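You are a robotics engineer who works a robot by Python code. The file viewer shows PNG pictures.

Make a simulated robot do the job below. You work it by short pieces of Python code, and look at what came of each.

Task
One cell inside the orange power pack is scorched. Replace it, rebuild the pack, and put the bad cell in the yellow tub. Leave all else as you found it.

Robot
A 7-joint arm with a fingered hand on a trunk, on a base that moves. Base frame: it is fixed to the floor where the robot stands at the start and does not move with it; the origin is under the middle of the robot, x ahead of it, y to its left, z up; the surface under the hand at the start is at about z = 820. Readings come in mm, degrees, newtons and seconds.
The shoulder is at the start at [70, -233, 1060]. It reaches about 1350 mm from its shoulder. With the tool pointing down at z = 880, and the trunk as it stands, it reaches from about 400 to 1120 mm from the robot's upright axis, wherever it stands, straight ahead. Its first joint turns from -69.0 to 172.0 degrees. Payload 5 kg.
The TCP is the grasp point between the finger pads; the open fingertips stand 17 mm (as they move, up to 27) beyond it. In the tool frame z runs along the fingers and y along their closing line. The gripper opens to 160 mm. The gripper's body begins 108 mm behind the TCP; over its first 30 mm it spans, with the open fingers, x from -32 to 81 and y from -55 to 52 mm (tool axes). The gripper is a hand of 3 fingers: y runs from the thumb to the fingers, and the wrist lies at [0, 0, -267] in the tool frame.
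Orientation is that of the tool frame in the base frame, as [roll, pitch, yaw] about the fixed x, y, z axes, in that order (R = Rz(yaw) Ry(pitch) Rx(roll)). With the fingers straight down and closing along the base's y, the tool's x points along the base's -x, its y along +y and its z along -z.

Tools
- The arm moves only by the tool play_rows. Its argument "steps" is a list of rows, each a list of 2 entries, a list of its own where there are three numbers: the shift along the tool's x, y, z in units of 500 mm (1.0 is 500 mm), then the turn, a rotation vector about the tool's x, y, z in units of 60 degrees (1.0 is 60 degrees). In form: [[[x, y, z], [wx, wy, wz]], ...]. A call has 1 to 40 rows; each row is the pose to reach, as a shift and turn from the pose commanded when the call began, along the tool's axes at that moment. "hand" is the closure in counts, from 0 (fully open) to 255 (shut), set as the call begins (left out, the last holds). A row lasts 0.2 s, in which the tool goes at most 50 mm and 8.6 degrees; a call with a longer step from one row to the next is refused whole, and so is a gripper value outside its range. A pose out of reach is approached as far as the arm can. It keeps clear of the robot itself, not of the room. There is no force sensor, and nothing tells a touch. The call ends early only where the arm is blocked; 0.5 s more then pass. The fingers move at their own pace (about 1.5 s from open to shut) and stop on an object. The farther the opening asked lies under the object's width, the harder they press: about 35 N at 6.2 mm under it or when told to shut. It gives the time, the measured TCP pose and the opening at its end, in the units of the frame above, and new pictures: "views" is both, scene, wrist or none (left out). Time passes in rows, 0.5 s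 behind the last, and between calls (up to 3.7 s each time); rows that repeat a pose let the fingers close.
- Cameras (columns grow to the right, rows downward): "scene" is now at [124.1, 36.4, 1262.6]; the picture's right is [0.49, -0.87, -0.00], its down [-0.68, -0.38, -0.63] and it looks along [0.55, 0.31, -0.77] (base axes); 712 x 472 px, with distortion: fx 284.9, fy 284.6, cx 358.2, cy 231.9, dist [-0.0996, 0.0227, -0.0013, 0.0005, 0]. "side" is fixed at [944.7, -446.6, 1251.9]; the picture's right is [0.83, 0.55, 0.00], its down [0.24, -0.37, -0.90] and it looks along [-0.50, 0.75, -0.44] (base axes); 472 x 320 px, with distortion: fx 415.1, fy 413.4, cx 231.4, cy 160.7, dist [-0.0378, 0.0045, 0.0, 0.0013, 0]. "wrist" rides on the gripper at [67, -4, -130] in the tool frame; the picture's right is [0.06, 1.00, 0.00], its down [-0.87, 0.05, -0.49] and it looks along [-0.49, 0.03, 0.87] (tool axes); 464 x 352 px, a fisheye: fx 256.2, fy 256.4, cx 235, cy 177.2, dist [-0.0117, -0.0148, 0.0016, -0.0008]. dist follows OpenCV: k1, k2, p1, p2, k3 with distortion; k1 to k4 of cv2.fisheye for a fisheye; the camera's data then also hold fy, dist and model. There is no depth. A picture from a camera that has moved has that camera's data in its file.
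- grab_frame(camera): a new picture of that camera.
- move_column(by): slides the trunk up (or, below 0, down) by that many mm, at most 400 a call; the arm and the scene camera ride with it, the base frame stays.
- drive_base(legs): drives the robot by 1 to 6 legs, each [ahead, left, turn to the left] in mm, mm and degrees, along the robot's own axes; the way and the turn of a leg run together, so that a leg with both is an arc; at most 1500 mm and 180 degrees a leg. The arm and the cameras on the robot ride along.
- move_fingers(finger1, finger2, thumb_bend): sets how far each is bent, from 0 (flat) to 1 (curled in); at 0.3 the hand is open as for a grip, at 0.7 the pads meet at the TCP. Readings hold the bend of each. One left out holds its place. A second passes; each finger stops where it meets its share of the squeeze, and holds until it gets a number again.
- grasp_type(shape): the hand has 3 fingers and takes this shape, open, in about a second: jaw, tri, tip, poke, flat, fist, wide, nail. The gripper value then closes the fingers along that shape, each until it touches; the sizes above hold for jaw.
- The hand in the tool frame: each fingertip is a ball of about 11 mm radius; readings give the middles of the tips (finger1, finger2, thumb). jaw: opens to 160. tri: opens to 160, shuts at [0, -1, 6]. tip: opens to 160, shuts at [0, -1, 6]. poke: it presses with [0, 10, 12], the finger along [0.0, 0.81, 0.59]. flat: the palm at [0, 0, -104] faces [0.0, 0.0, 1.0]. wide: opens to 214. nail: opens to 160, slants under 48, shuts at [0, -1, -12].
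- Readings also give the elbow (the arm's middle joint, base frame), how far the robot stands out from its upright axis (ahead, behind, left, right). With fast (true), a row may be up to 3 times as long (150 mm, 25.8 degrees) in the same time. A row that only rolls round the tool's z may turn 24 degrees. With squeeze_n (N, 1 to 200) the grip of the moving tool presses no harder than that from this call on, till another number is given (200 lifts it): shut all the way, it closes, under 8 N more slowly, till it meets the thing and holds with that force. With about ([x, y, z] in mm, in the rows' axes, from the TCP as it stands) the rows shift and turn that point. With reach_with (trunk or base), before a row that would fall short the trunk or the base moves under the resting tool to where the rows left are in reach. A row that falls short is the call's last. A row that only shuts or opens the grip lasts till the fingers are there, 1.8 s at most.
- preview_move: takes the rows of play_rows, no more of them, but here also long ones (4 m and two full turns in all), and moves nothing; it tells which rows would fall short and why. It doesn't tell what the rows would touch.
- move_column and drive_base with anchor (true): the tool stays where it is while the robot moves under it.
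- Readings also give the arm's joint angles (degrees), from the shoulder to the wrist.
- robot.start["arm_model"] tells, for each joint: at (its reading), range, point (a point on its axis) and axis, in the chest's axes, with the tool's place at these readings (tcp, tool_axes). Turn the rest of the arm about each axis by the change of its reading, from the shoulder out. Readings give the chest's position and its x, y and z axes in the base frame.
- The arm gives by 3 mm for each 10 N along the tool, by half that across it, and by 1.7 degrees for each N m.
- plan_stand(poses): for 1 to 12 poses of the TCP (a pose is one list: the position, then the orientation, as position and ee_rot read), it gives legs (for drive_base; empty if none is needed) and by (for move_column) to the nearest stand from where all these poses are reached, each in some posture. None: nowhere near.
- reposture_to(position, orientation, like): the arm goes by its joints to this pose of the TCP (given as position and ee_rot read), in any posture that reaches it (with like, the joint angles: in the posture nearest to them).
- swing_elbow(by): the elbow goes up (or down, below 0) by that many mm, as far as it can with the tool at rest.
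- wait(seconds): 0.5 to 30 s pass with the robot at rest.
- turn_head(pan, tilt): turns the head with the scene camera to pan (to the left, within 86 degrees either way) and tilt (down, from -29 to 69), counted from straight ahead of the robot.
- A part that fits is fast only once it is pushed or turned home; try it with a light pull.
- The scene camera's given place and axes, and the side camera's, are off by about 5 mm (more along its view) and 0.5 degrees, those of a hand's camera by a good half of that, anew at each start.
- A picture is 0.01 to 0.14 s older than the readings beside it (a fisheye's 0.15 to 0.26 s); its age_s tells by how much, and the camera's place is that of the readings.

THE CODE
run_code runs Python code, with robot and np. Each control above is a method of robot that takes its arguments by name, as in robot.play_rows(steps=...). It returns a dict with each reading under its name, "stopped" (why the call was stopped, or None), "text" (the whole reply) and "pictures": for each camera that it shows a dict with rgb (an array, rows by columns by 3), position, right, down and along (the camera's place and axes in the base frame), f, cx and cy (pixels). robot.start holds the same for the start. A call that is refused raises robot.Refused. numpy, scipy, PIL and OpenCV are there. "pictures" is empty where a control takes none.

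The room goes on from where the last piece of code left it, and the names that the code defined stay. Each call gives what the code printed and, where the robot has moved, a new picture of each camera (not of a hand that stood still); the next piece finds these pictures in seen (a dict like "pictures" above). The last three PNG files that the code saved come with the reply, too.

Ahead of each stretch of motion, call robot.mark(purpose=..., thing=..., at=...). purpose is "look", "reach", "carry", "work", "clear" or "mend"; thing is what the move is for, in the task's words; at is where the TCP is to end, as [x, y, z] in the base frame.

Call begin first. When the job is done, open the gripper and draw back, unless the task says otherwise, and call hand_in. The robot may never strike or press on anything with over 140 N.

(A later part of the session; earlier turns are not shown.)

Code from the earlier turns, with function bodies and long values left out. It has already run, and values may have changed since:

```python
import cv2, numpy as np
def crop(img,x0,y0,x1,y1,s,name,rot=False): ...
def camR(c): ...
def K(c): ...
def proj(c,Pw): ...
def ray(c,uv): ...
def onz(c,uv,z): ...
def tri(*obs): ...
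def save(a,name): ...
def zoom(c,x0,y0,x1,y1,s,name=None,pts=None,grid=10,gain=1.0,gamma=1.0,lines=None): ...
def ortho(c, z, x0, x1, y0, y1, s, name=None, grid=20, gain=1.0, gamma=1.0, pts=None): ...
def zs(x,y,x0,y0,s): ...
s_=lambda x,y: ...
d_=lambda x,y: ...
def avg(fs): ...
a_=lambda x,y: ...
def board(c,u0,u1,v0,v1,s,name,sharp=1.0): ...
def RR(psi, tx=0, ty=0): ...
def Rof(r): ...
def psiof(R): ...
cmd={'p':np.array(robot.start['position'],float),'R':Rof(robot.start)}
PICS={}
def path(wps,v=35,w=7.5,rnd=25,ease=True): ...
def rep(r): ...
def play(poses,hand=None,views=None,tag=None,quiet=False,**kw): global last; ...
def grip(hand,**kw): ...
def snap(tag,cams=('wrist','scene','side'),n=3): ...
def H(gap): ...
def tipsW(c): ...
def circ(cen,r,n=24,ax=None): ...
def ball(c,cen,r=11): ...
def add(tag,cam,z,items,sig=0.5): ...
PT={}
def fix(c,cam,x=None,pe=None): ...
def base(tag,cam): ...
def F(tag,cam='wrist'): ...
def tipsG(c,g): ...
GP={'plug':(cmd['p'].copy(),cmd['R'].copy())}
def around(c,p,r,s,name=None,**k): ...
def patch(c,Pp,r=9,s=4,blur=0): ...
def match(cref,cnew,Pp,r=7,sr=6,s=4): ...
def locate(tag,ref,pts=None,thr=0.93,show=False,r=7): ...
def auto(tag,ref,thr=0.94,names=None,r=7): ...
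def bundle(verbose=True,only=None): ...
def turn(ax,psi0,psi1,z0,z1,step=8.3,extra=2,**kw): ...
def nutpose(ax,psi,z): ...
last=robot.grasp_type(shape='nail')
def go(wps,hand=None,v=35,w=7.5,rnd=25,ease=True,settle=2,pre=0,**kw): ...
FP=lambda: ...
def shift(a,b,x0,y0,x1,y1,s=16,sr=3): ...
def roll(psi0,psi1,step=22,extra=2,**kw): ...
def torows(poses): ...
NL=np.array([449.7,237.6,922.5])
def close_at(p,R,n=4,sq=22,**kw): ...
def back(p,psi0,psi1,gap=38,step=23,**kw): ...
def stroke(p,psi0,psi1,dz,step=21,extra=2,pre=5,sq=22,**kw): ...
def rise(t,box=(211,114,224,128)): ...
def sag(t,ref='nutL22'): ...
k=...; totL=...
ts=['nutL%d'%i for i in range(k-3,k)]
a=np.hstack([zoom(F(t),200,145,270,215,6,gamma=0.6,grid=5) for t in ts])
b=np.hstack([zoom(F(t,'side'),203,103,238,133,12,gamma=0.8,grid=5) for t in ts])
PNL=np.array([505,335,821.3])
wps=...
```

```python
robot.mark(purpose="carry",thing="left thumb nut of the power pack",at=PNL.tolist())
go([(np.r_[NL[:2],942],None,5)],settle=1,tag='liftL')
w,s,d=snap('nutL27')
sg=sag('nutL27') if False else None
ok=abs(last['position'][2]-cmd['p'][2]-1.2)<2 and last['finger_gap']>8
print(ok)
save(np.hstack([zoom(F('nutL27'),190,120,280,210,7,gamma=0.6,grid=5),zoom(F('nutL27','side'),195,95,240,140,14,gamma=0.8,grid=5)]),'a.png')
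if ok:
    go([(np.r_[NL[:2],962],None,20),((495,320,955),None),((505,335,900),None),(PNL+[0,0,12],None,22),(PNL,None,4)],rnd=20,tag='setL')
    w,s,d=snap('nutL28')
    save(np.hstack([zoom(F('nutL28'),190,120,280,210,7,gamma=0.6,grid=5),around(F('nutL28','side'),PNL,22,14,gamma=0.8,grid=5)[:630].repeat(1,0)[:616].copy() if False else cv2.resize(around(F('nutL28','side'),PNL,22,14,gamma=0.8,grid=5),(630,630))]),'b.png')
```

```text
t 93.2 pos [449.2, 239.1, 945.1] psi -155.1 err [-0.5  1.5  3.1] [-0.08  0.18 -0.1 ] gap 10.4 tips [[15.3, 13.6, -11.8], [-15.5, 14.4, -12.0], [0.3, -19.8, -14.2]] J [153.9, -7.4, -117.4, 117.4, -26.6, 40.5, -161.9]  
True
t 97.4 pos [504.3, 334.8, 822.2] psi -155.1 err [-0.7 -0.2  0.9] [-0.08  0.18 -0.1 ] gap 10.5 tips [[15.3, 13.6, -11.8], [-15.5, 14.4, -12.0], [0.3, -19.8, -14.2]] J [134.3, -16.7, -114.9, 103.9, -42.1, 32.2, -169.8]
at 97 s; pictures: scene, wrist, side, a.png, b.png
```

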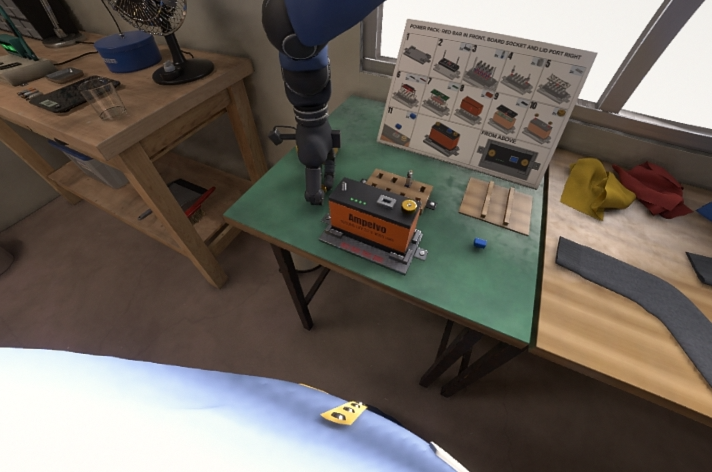

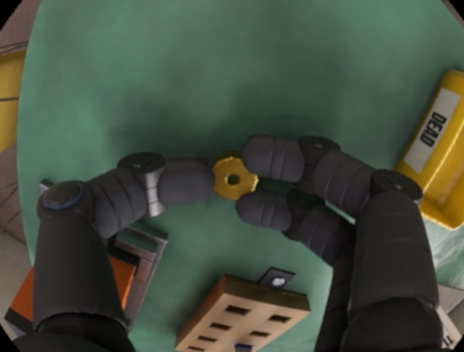

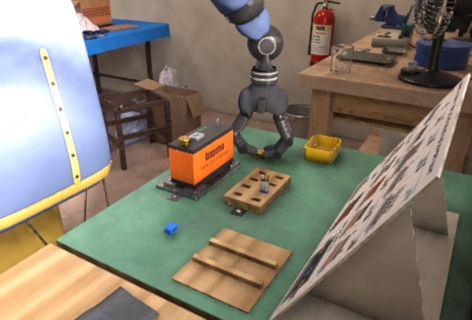

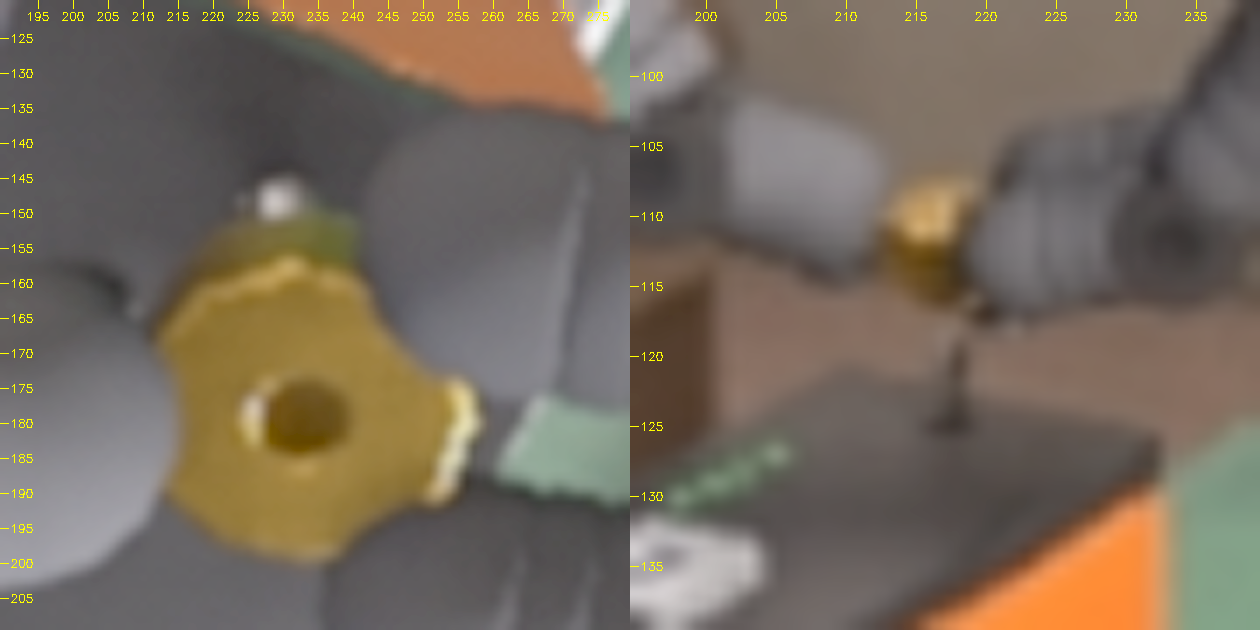

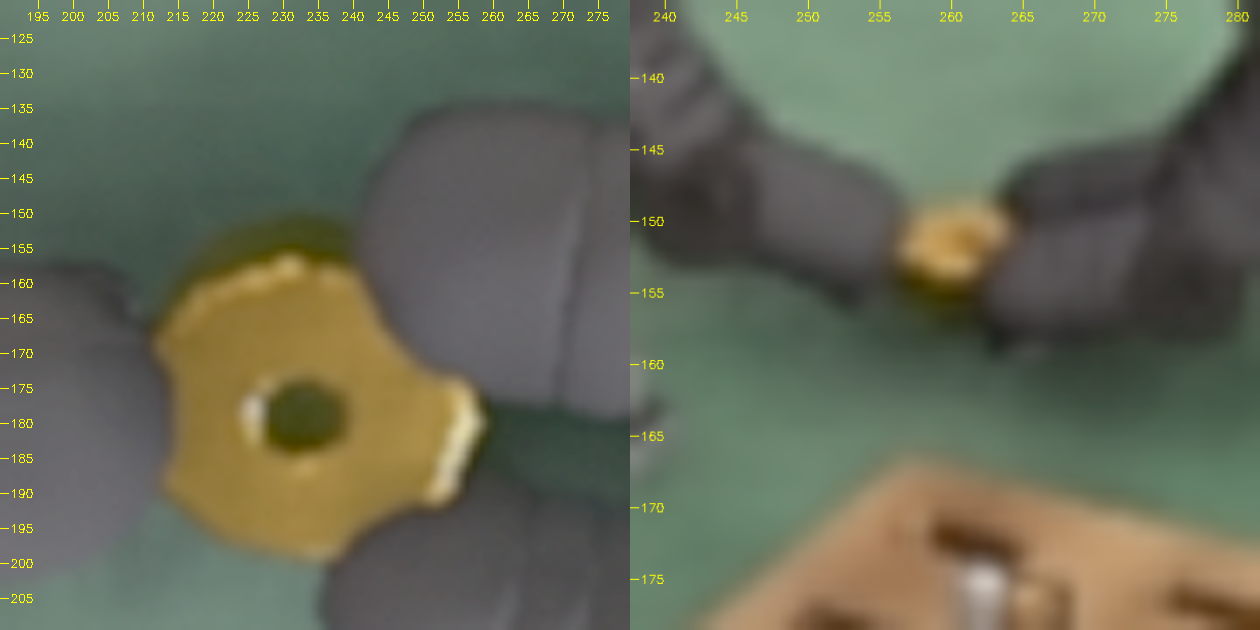

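```python
robot.mark(purpose="clear",thing="left thumb nut of the power pack",at=[505,335,880])
p=cmd['p'].copy(); R=cmd['R']
play([(p+[0,0,z],R) for z in [0,0.3,1,6,18,34,48,56,58,58]],hand=H(38),tag='relL')
w,s,d=snap('nutL29')
A=F('nutL12'); B=F('nutL9')
za=lambda x,y: zs(x,y,180,0,7); zb=lambda x,y: zs(x,y,150,20,4)
for n,a,b in [('cFL',za(515,319),zb(444,873)),('cFR',za(531,38),zb(493,962)),('cBR',za(308,28),zb(589,920)),('led1',za(562,505),zb(367,795)),('led4',za(543,732),zb(310,696))]:
    print(n,tri((A,a),(B,b)))
zoom(F('nutL29'),100,60,400,352,4,'a.png',gamma=0.7,pts=list(PT.values()))
```

```text
t 100.5 pos [504.8, 336.3, 881.1] psi -155.1 err [-0.2  1.3  1.8] [-0.04  0.09 -0.1 ] gap 38.5 tips [[15.2, 28.4, -11.8], [-15.3, 29.6, -12.8], [-0.6, -30.4, -13.2]] J [138.0, -14.7, -112.5, 103.1, -43.4, 37.0, -170.8]  
cFL (array([443.6, 171.1, 929.5]), [[-0.6, -0.1], [-0.5, 0.1]])
cFR (array([445.3, 143.1, 929.8]), [[-0.3, -0.1], [-0.2, 0.1]])
cBR (array([466. , 144.3, 928.1]), [[-0.6, -0.1], [-0.5, 0.1]])
led1 (array([435.9, 189.3, 923.2]), [[-0.3, -0.1], [-0.2, 0.1]])
led4 (array([434.5, 212.9, 923.3]), [[-0.3, -0.1], [-0.3, 0.1]])
at 101 s; pictures: scene, wrist, side, a.png
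```

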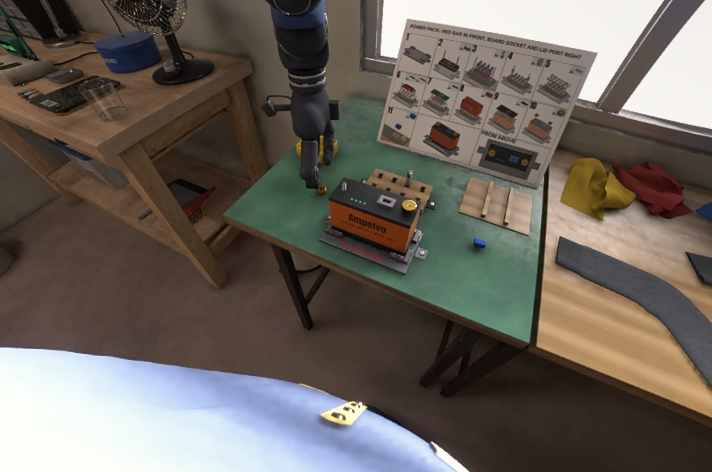

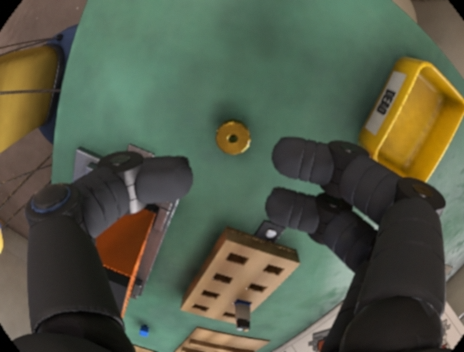

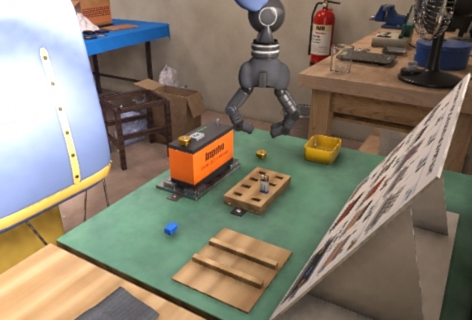

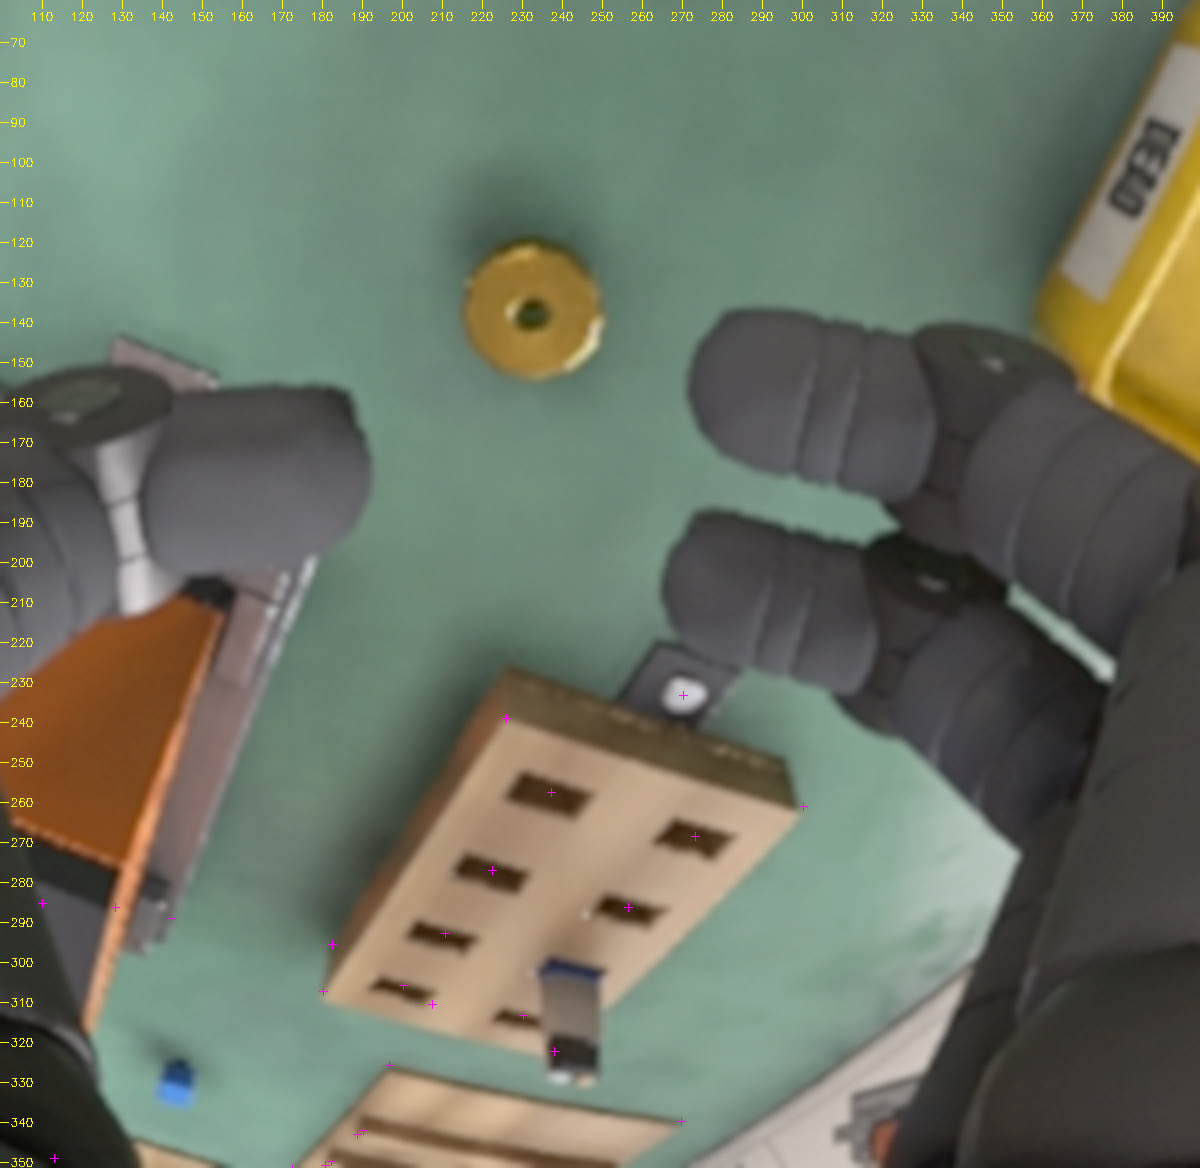

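```python
add('nutL29','wrist',(100,60,4),dict(rboltL=(685,695),hF4=(549,794),hF3=(491,873),hF2=(442,938),hF1=(402,991),hB4=(695,838),hB3=(629,910),rackFL=(506,719),rackBL=(801,808),rackFR=(321,998),restFL=(389,1068),restBL=(682,1121)))
NR=np.array([456.7,117.5,927.3])
robot.mark(purpose="reach",thing="right thumb nut of the power pack",at=NR.tolist())
wps=[((503,325,945),RR(180)),((485,260,985),RR(90)),((468,180,985),RR(-20)),((457,122,975),RR(-110)),(np.r_[NR[:2],948],RR(-130),15)]
ps=path(wps,w=15,v=30,rnd=30); print(len(ps),robot.preview_move(steps=torows(ps))['text'])
go(wps,w=15,v=30,rnd=30,fast=True,tag='overR')
w,s,d=snap('nutR1')
zoom(F('nutR1'),120,60,350,260,5,'a.png',gamma=0.7,pts=list(PT.values()))
print(onz(F('nutR1'),proj(F('nutR1'),PT['nutR'])[0],934.5))
```

```text
25 every row is in reach
fingertips at the last pose, as now bent (base frame): [[463.0, 150.0, 961.0], [487.0, 132.0, 961.0], [436.0, 95.0, 962.0]]
t 106.7 pos [456.4, 117.4, 949.5] psi -130.2 err [-0.3 -0.1  1.5] [ 0.06  0.08 -0.2 ] gap 38.5 tips [[15.2, 28.4, -11.8], [-15.3, 29.6, -12.8], [-0.6, -30.4, -13.2]] J [126.8, 11.1, -91.7, 126.1, -71.5, 31.9, 159.9]  
[456.38059773 117.10012118 934.5       ]
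at 107 s; pictures: scene, wrist, side, a.png
```

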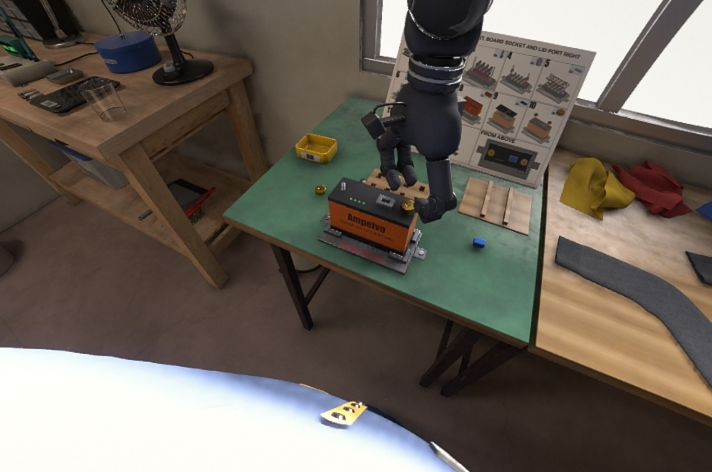

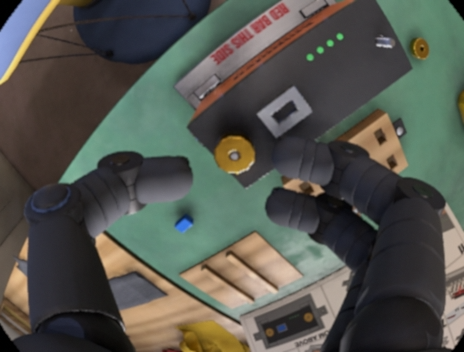

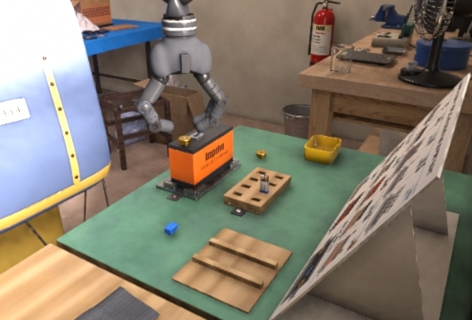

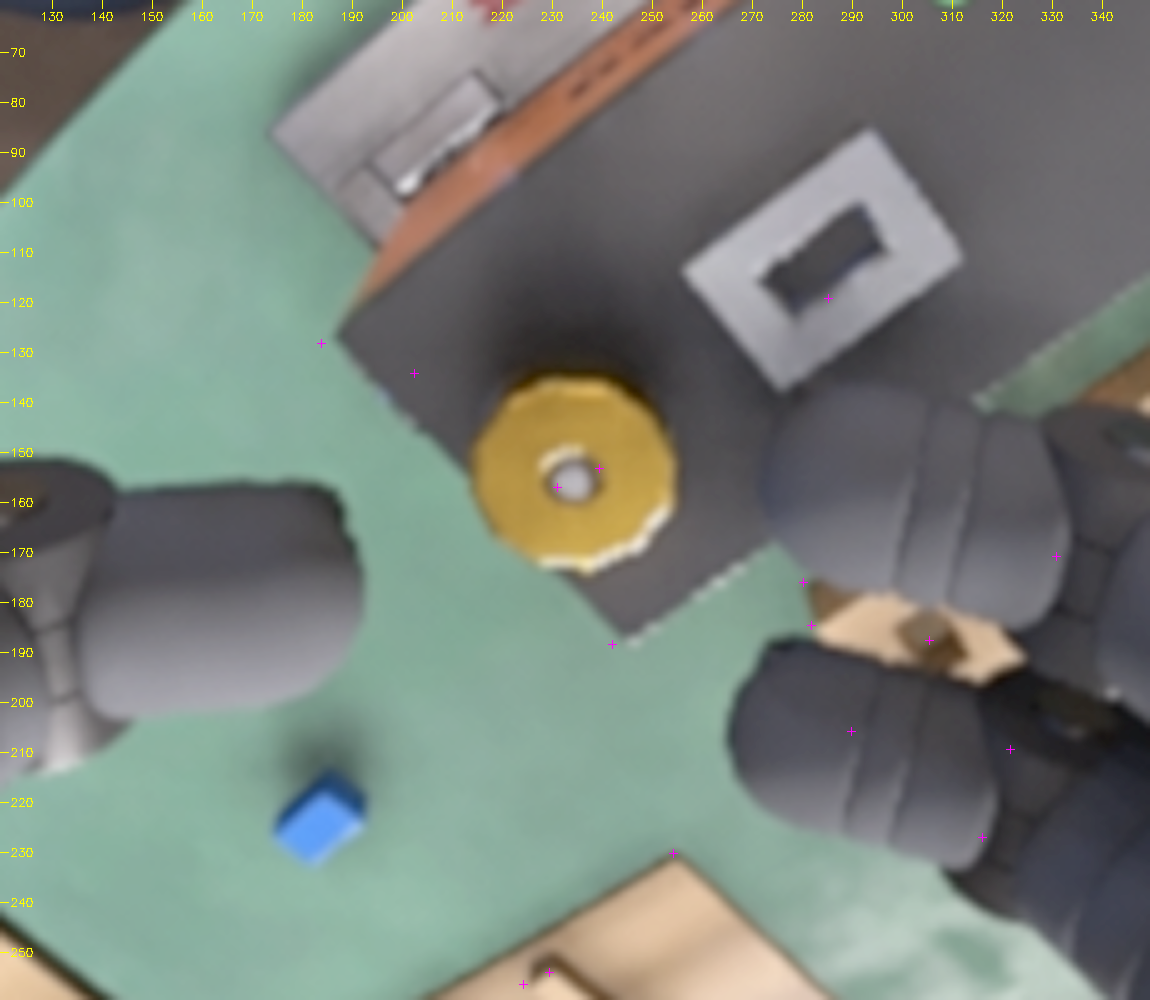

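```python
q=onz(F('nutR1'),zs(574,482,120,60,5),934.3); print(q)
NR=np.array([q[0],q[1]-0.3,927.3])
go([(NR+[0,0,7],RR(-130),10),(NR,None,4)],rnd=0,settle=1,tag='downR')
close_at(NR,RR(-130),n=5,sq=25,tag='gripR')
w,s,d=snap('nutR2')
save(np.hstack([zoom(F('nutR2'),180,110,310,230,6,gamma=0.6,grid=10),around(F('nutR2','side'),NR+[0,0,8],24,15,gamma=0.8,grid=5)]),'a.png')
```

```text
[457.1848854  119.06509806 934.3       ]
t 108.1 pos [457.4, 119.1, 928.4] psi -130.2 err [0.2 0.3 1.1] [ 0.  -0.  -0.2] gap 38.5 tips [[15.2, 28.4, -11.8], [-15.3, 29.6, -12.8], [-0.6, -30.4, -13.2]] J [125.8, 10.5, -93.1, 126.7, -70.4, 29.9, 160.7]  
t 110.7 pos [456.1, 118.5, 930.3] psi -130.3 err [-1.1 -0.3  3. ] [ 0.  -0.  -0.3] gap 10.3 tips [[14.7, 15.5, -11.0], [-15.1, 14.5, -12.0], [0.2, -20.4, -12.8]] J [125.8, 10.5, -93.1, 126.6, -70.4, 30.0, 160.7]
at 111 s; pictures: scene, wrist, side, a.png
```

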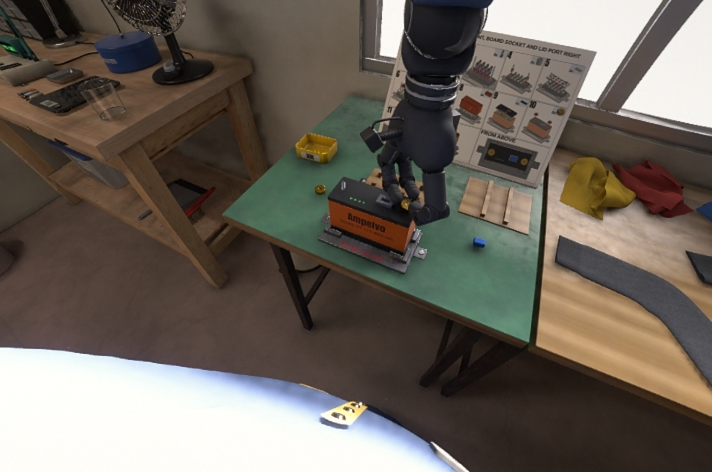

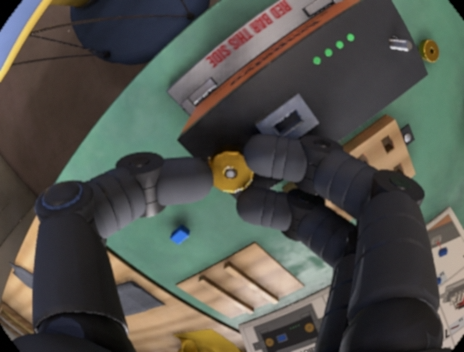

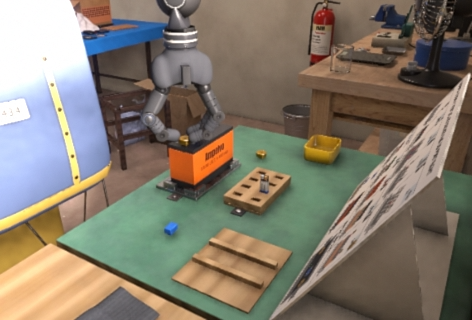

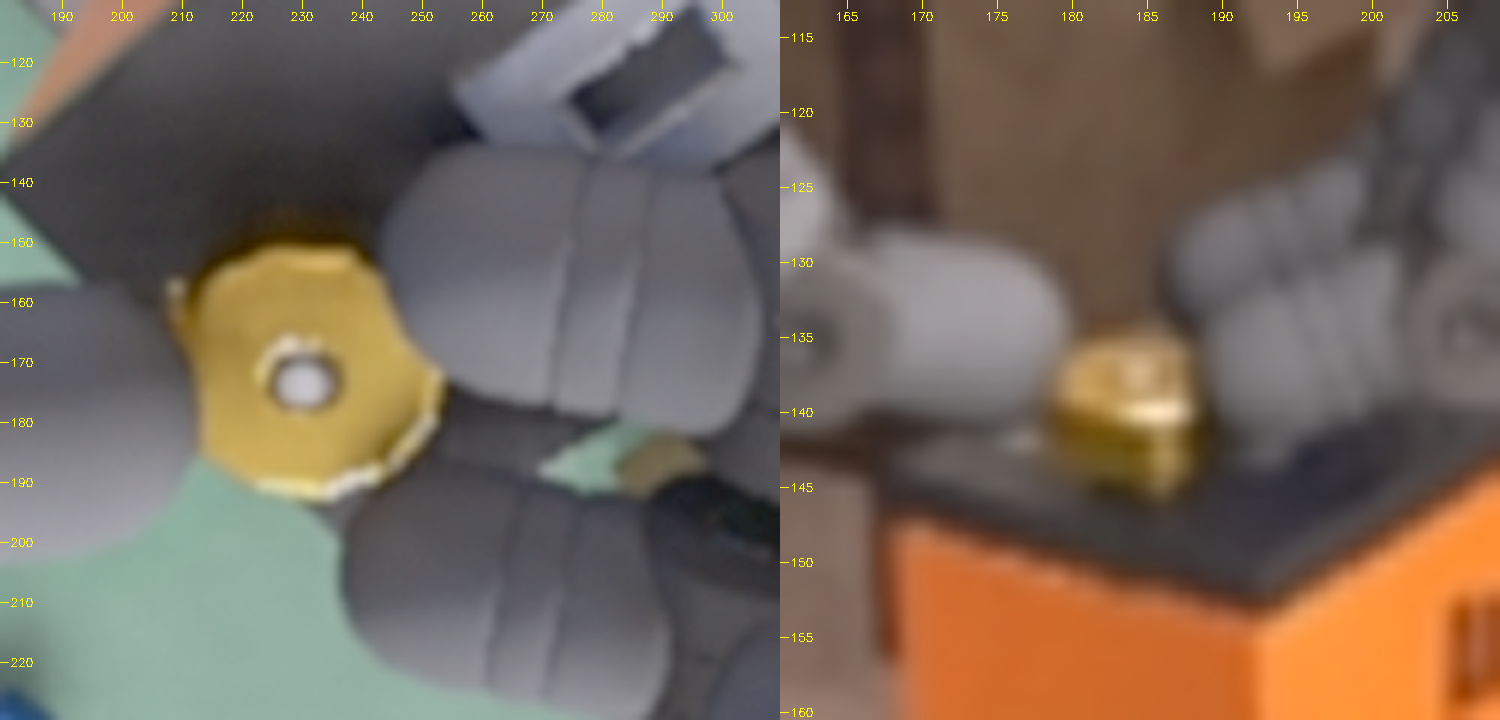

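```python
robot.mark(purpose="work",thing="right thumb nut of the power pack",at=[456.7,118.3,932])
NR=np.array([456.7,118.3,927.5])
stroke(NR,-130,205,0.7,step=16,pre=0,sq=25,tag='turnR1'); totR=335
w,s,d=snap('nutR3')
back(NR+[0,0,0.7],205,-130,tag='backR')
w,s,d=snap('nutR4')
def riseR(t):
    A=PICS['nutL29']['side']; B=PICS[t]['side']
    r=shift(A,B,179,133,189,146,sr=8); l=shift(A,B,186,149,198,158)
    print(t,'nut px',r,'corner',l,'rise mm %.1f'%(-(r[1]-l[1])/0.48))
riseR('nutR4')
ts=['nutR2','nutR3','nutR4']
a=np.hstack([zoom(F(t),200,140,270,210,6,gamma=0.6,grid=5) for t in ts])
b=np.hstack([zoom(F(t,'side'),168,123,203,153,12,gamma=0.8,grid=5) for t in ts])
save(np.vstack([a,b]),'a.png')
```

```text
t 115.8 pos [455.4, 118.9, 930.6] psi -154.9 err [-1.3  0.6  2.4] [-0.18  0.14  0.1 ] gap 9.9 tips [[14.7, 15.5, -11.0], [-15.0, 14.3, -11.2], [-0.1, -19.6, -13.4]] J [141.9, 7.7, -109.5, 127.6, -48.1, 33.6, -171.5]  
t 121.1 pos [455.4, 118.8, 929.0] psi -130.2 err [-1.3  0.5  0.8] [ 0.  -0.  -0.2] gap 37.0 tips [[14.3, 30.5, -11.8], [-14.3, 28.1, -11.4], [0.5, -30.8, -13.2]] J [125.3, 10.6, -92.6, 126.9, -70.9, 29.5, 160.8]  
nutR4 nut px (-0.12, -0.44) corner (-0.12, -0.12) rise mm 0.7
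at 121 s; pictures: scene, wrist, side, a.png
```

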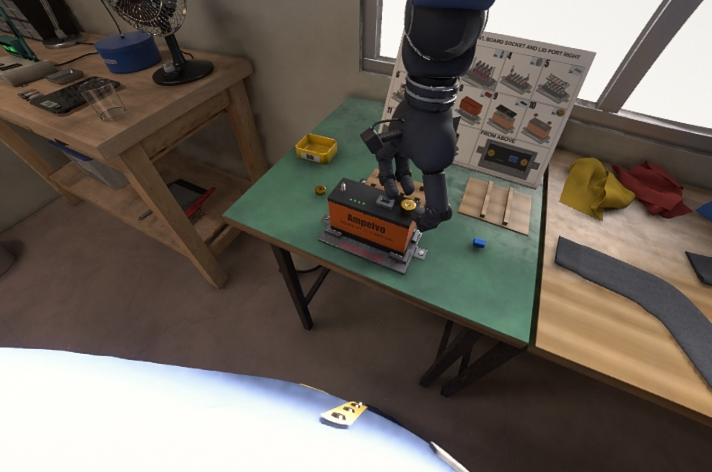

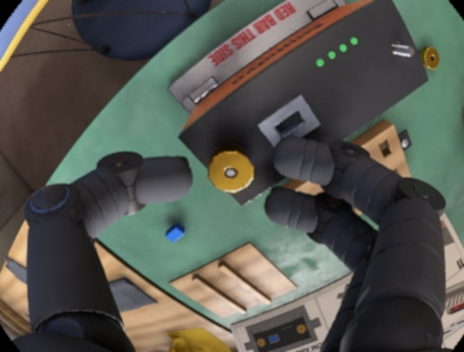

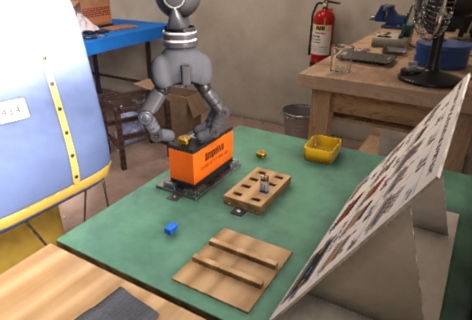

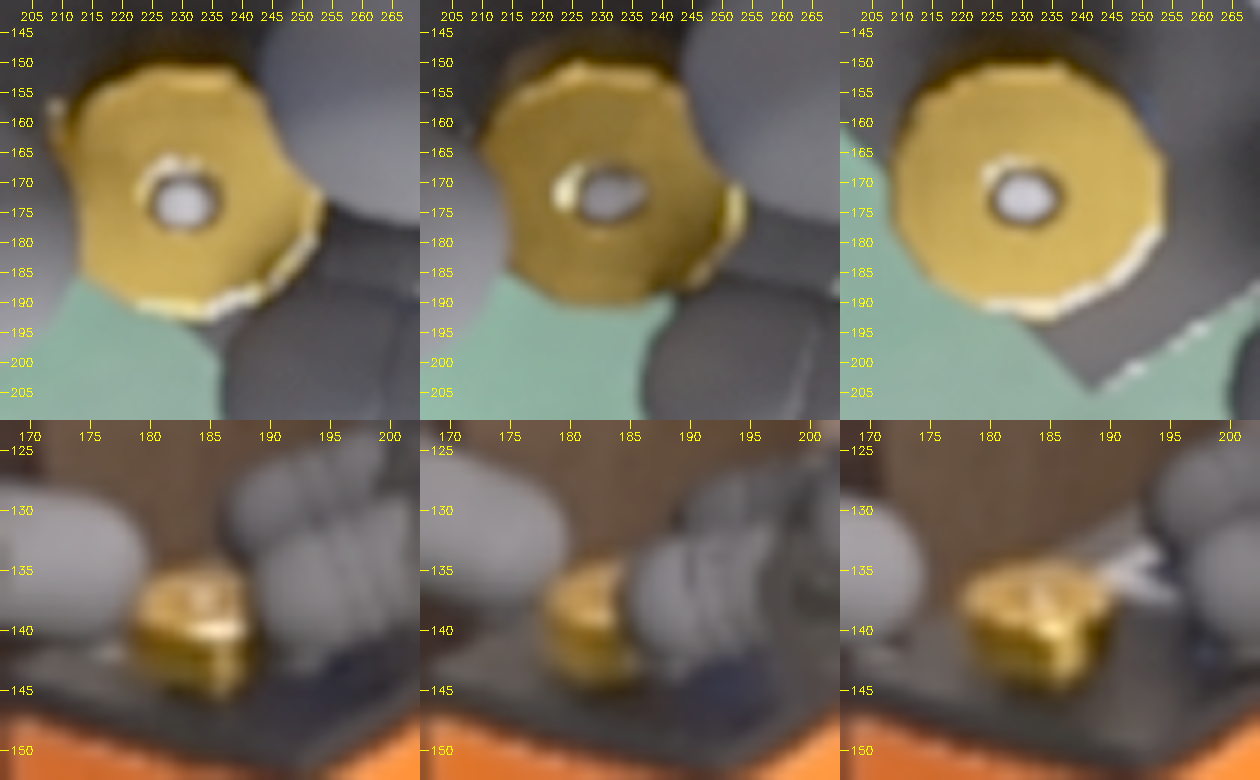

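```python
NR[2]=928.0; k=5
for it in range(3):
    stroke(NR,-130,203,1.0 if it<2 else 3.5,sq=22,tag='turnR'); totR+=333
    w,s,d=snap('nutR%d'%k); k+=1
    if it<2:
        back(NR,203,-130,tag='backR',quiet=True)
        w,s,d=snap('nutR%d'%k); riseR('nutR%d'%k); k+=1
print(totR,k)
ts=['nutR7','nutR8','nutR9']
a=np.hstack([zoom(F(t),200,140,270,210,6,gamma=0.6,grid=5) for t in ts])
b=np.hstack([zoom(F(t,'side'),168,123,203,153,12,gamma=0.8,grid=5) for t in ts])
save(np.vstack([a,b]),'a.png')
A=PICS['nutR7'];B=PICS['nutR9']; print(-shift(A['side'],B['side'],150,70,215,110,sr=8)[1]/0.52,B['wrist']['cp'][2]-A['wrist']['cp'][2])
```

```text
t 127.6 pos [456.4, 118.7, 931.4] psi -156.7 err [-0.3  0.4  2.4] [-0.08  0.18  0.3 ] gap 9.6 tips [[14.6, 15.5, -11.3], [-14.6, 12.9, -11.0], [0.0, -19.7, -12.8]] J [141.9, 7.8, -109.5, 127.5, -48.1, 33.7, -169.7]  
nutR6 nut px (-0.06, -0.94) corner (-0.12, -0.06) rise mm 1.8
t 139.1 pos [454.9, 118.8, 930.9] psi -156.7 err [-1.8  0.5  1.9] [-0.03  0.32  0.3 ] gap 9.1 tips [[14.8, 14.8, -10.2], [-14.7, 14.2, -10.4], [0.8, -19.6, -13.2]] J [141.6, 7.9, -109.3, 127.6, -48.3, 33.6, -169.7]  
nutR8 nut px (-0.31, -1.31) corner (-0.12, -0.06) rise mm 2.6
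t 150.6 pos [456.5, 118.4, 931.6] psi -157.0 err [-0.2  0.1  0.1] [ 0.22 -0.01 -0.  ] gap 8.4 tips [[15.3, 14.9, -11.0], [-15.3, 10.6, -11.2], [-0.2, -21.4, -13.1]] J [141.9, 8.0, -109.3, 127.6, -48.2, 33.5, -169.5]  
1334 10
1.3269230769230769 2.5
at 151 s; pictures: scene, wrist, side, a.png
```

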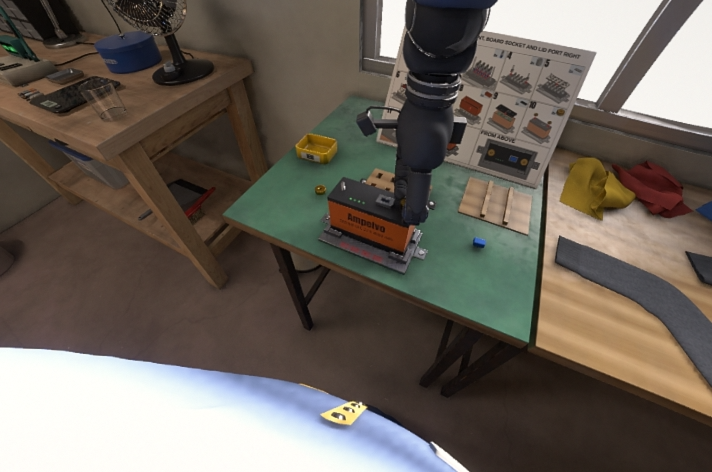

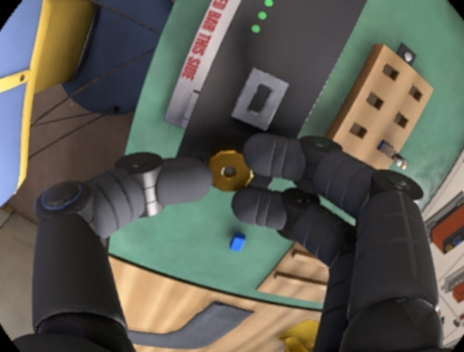

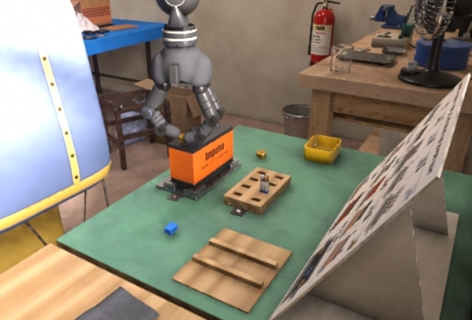

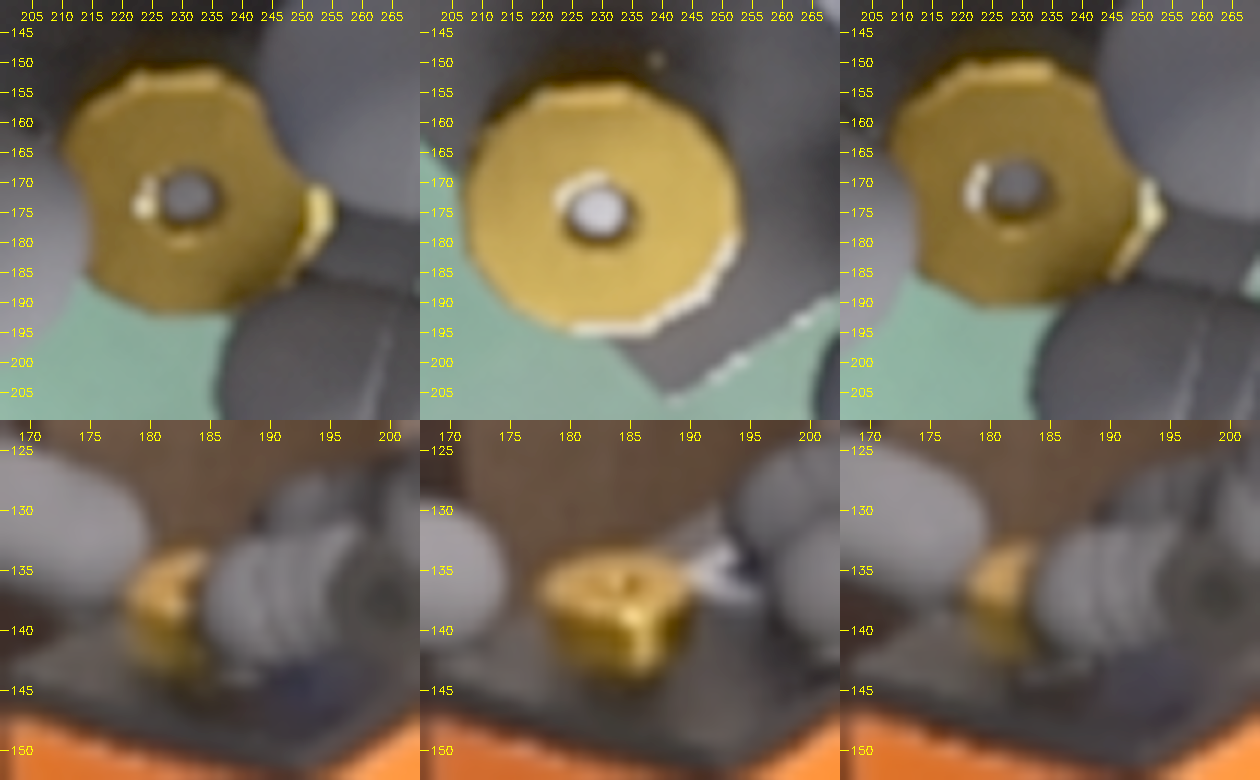

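```python
NR[2]=928.0
back(NR,203,40,tag='backR',quiet=True)
w,s,d=snap('nutR10'); riseR('nutR10')
stroke(NR,40,203,3.5,sq=22,tag='turnR'); totR+=163
w,s,d=snap('nutR11')
ts=['nutR9','nutR10','nutR11']
a=np.hstack([zoom(F(t),200,140,270,210,6,gamma=0.6,grid=5) for t in ts])
b=np.hstack([zoom(F(t,'side'),168,123,203,153,12,gamma=0.8,grid=5) for t in ts])
save(np.vstack([a,b]),'a.png')
A=PICS['nutR7'];B=PICS['nutR11']; print(-shift(A['side'],B['side'],150,70,215,110,sr=8)[1]/0.52,B['wrist']['cp'][2]-A['wrist']['cp'][2])
```

```text
nutR10 nut px (-0.25, -1.75) corner (-0.31, -0.12) rise mm 3.4
t 158.0 pos [455.9, 119.5, 932.5] psi -157.0 err [-0.8  1.2  1. ] [ 0. -0.  0.] gap 8.2 tips [[15.2, 13.1, -11.2], [-15.3, 16.2, -10.4], [0.0, -19.0, -13.4]] J [141.9, 7.9, -109.3, 127.5, -48.2, 33.7, -169.4]  
1.8076923076923075 2.5
at 158 s; pictures: scene, wrist, side, a.png
```

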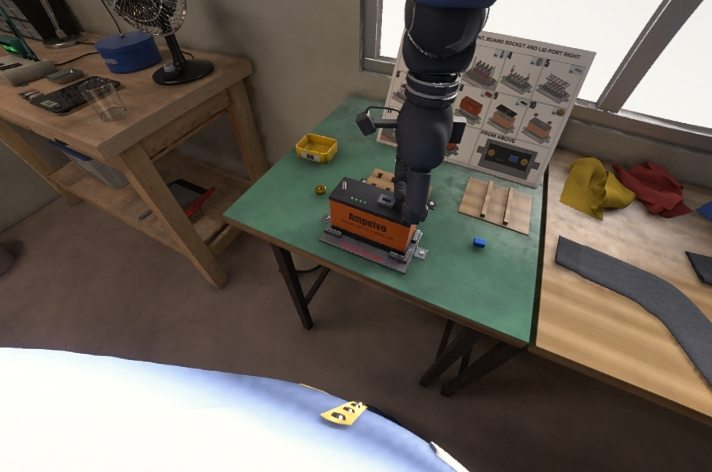

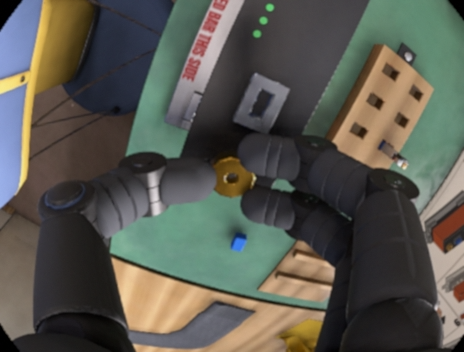

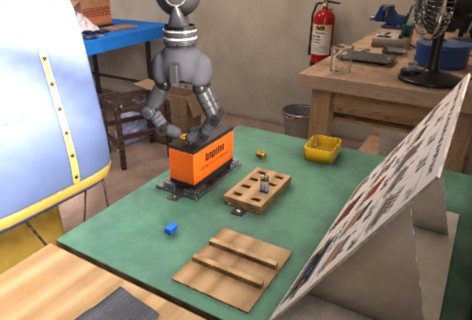

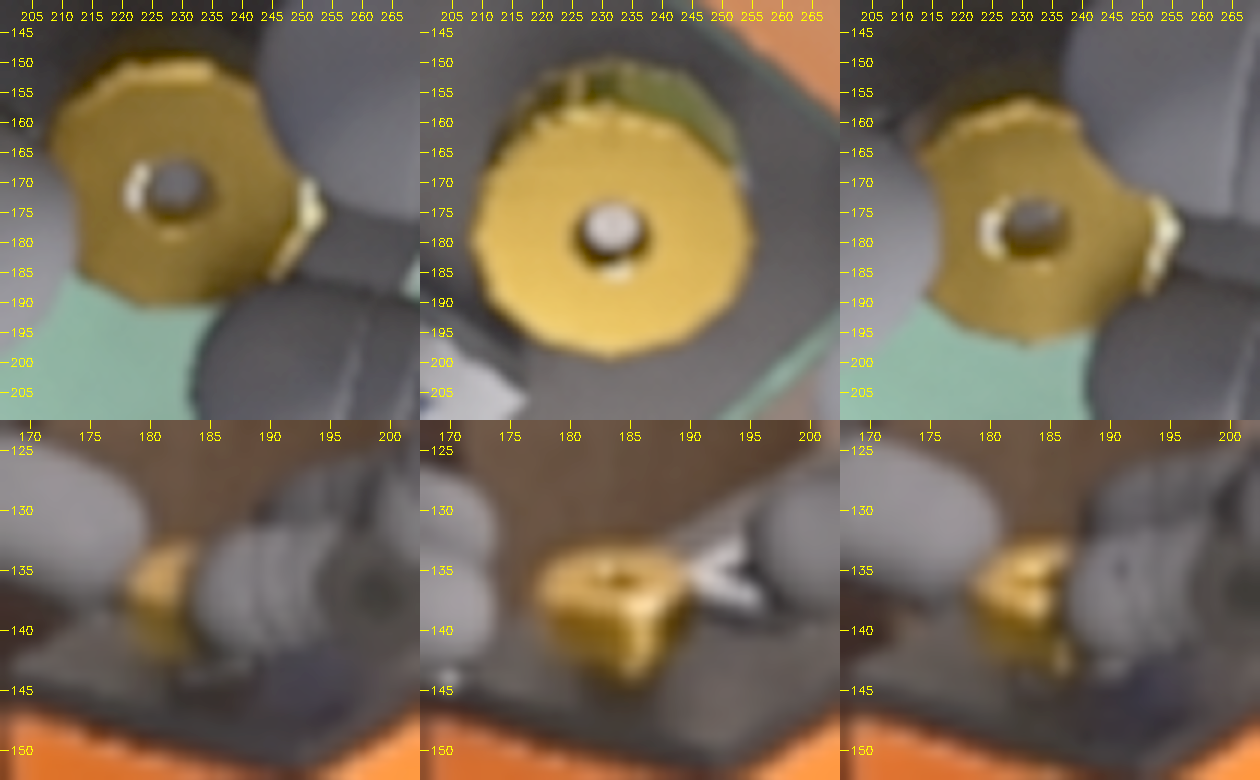

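```python
p=cmd['p'].copy(); R=cmd['R']
play([(p+[0,0,z],R) for z in [1.3,2.5,2.5]],tag='tryR')
w,s,d=snap('nutR12')
ts=['nutR9','nutR11','nutR12']
a=np.hstack([zoom(F(t),200,140,270,210,6,gamma=0.6,grid=5) for t in ts])
b=np.hstack([zoom(F(t,'side'),168,123,203,153,12,gamma=0.8,grid=5) for t in ts])
save(np.vstack([a,b]),'a.png')
A=PICS['nutR11'];B=PICS['nutR12']; print(-shift(A['side'],B['side'],150,70,215,110,sr=8)[1]/0.52,shift(A['side'],B['side'],186,149,198,158),shift(A['wrist'],B['wrist'],215,152,238,168))
```

```text
t 158.9 pos [456.1, 118.3, 933.6] psi -157.2 err [-0.6  0.  -0.4] [ 0.04 -0.09 -0.2 ] gap 8.2 tips [[15.2, 13.1, -11.2], [-15.3, 16.2, -10.4], [0.0, -19.0, -13.4]] J [142.0, 7.9, -109.2, 127.5, -48.3, 33.9, -169.2]  
1.6923076923076923 (-0.56, 0.06) (-0.5, -0.12)
at 160 s; pictures: scene, wrist, side, a.png
```

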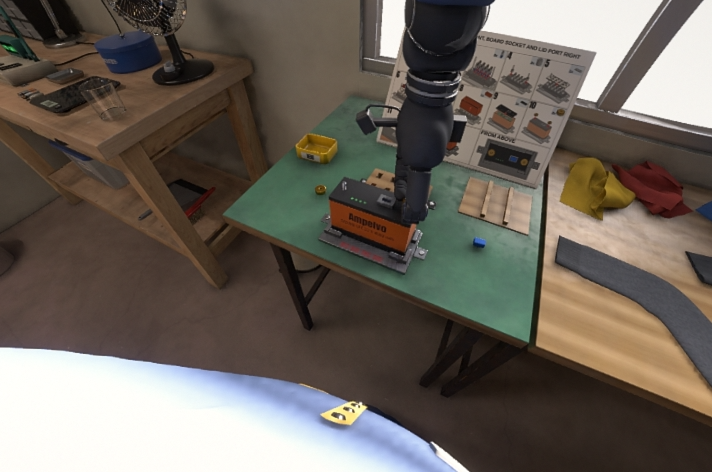

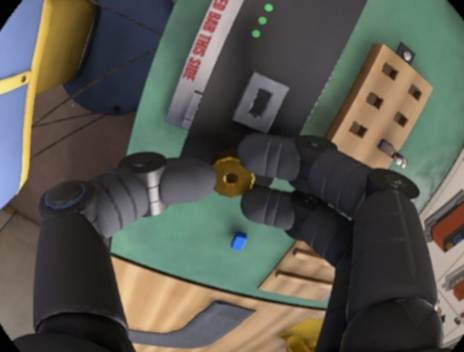

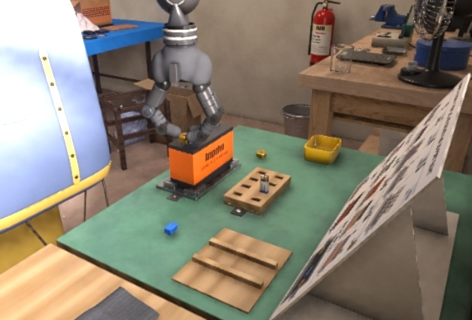

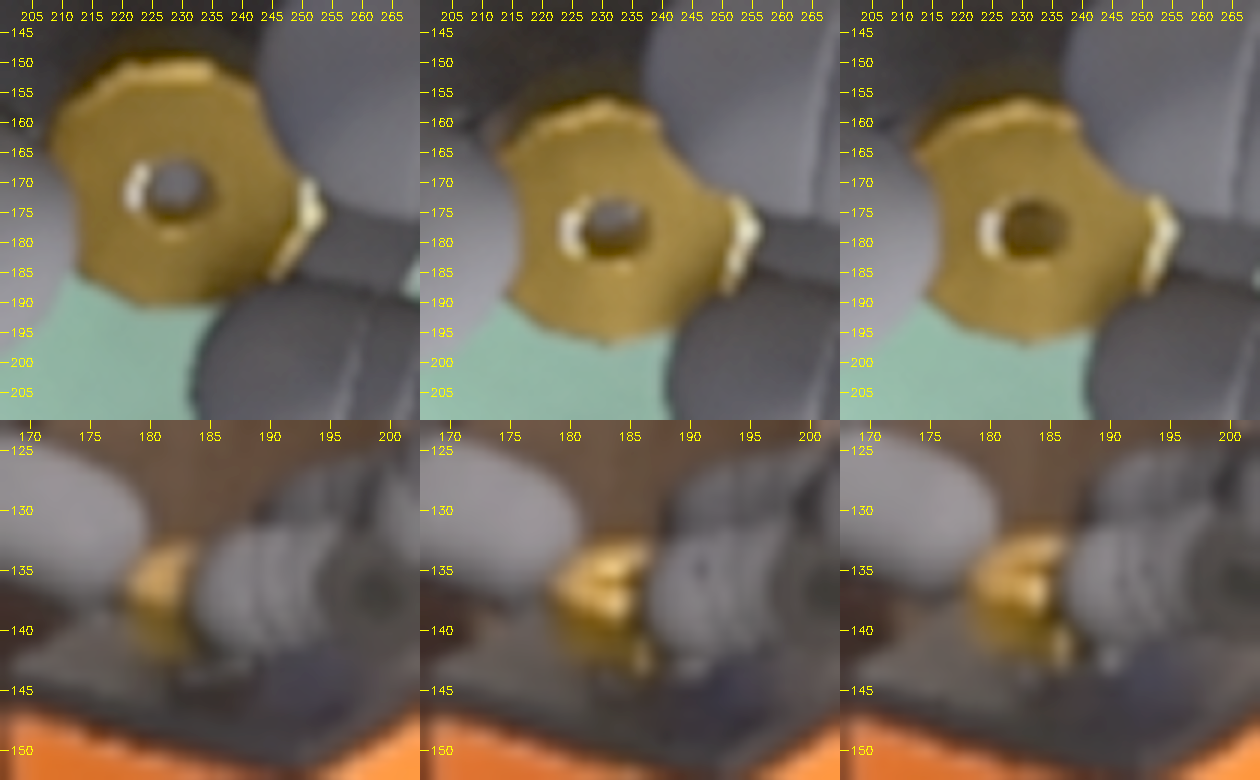

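```python
PNR=np.array([535,45,823.5])
robot.mark(purpose="carry",thing="right thumb nut of the power pack",at=PNR.tolist())
go([(np.r_[NR[:2],947],None,5)],settle=1,tag='liftR')
w,s,d=snap('nutR13')
ok=abs(last['position'][2]-cmd['p'][2]-1.2)<2.2 and last['finger_gap']>7
print(ok)
save(np.hstack([zoom(F('nutR13'),190,120,280,210,7,gamma=0.6,grid=5),zoom(F('nutR13','side'),162,110,207,155,14,gamma=0.8,grid=5)]),'a.png')
```

```text
t 161.3 pos [457.4, 119.6, 946.4] psi -157.2 err [ 0.7  1.3 -0.6] [ 0.04 -0.09 -0.2 ] gap 8.1 tips [[15.4, 11.0, -11.8], [-14.8, 14.3, -11.4], [0.2, -19.9, -11.7]] J [142.8, 8.5, -108.6, 127.0, -48.7, 35.3, -169.7]  
True
at 161 s; pictures: scene, wrist, side, a.png
```

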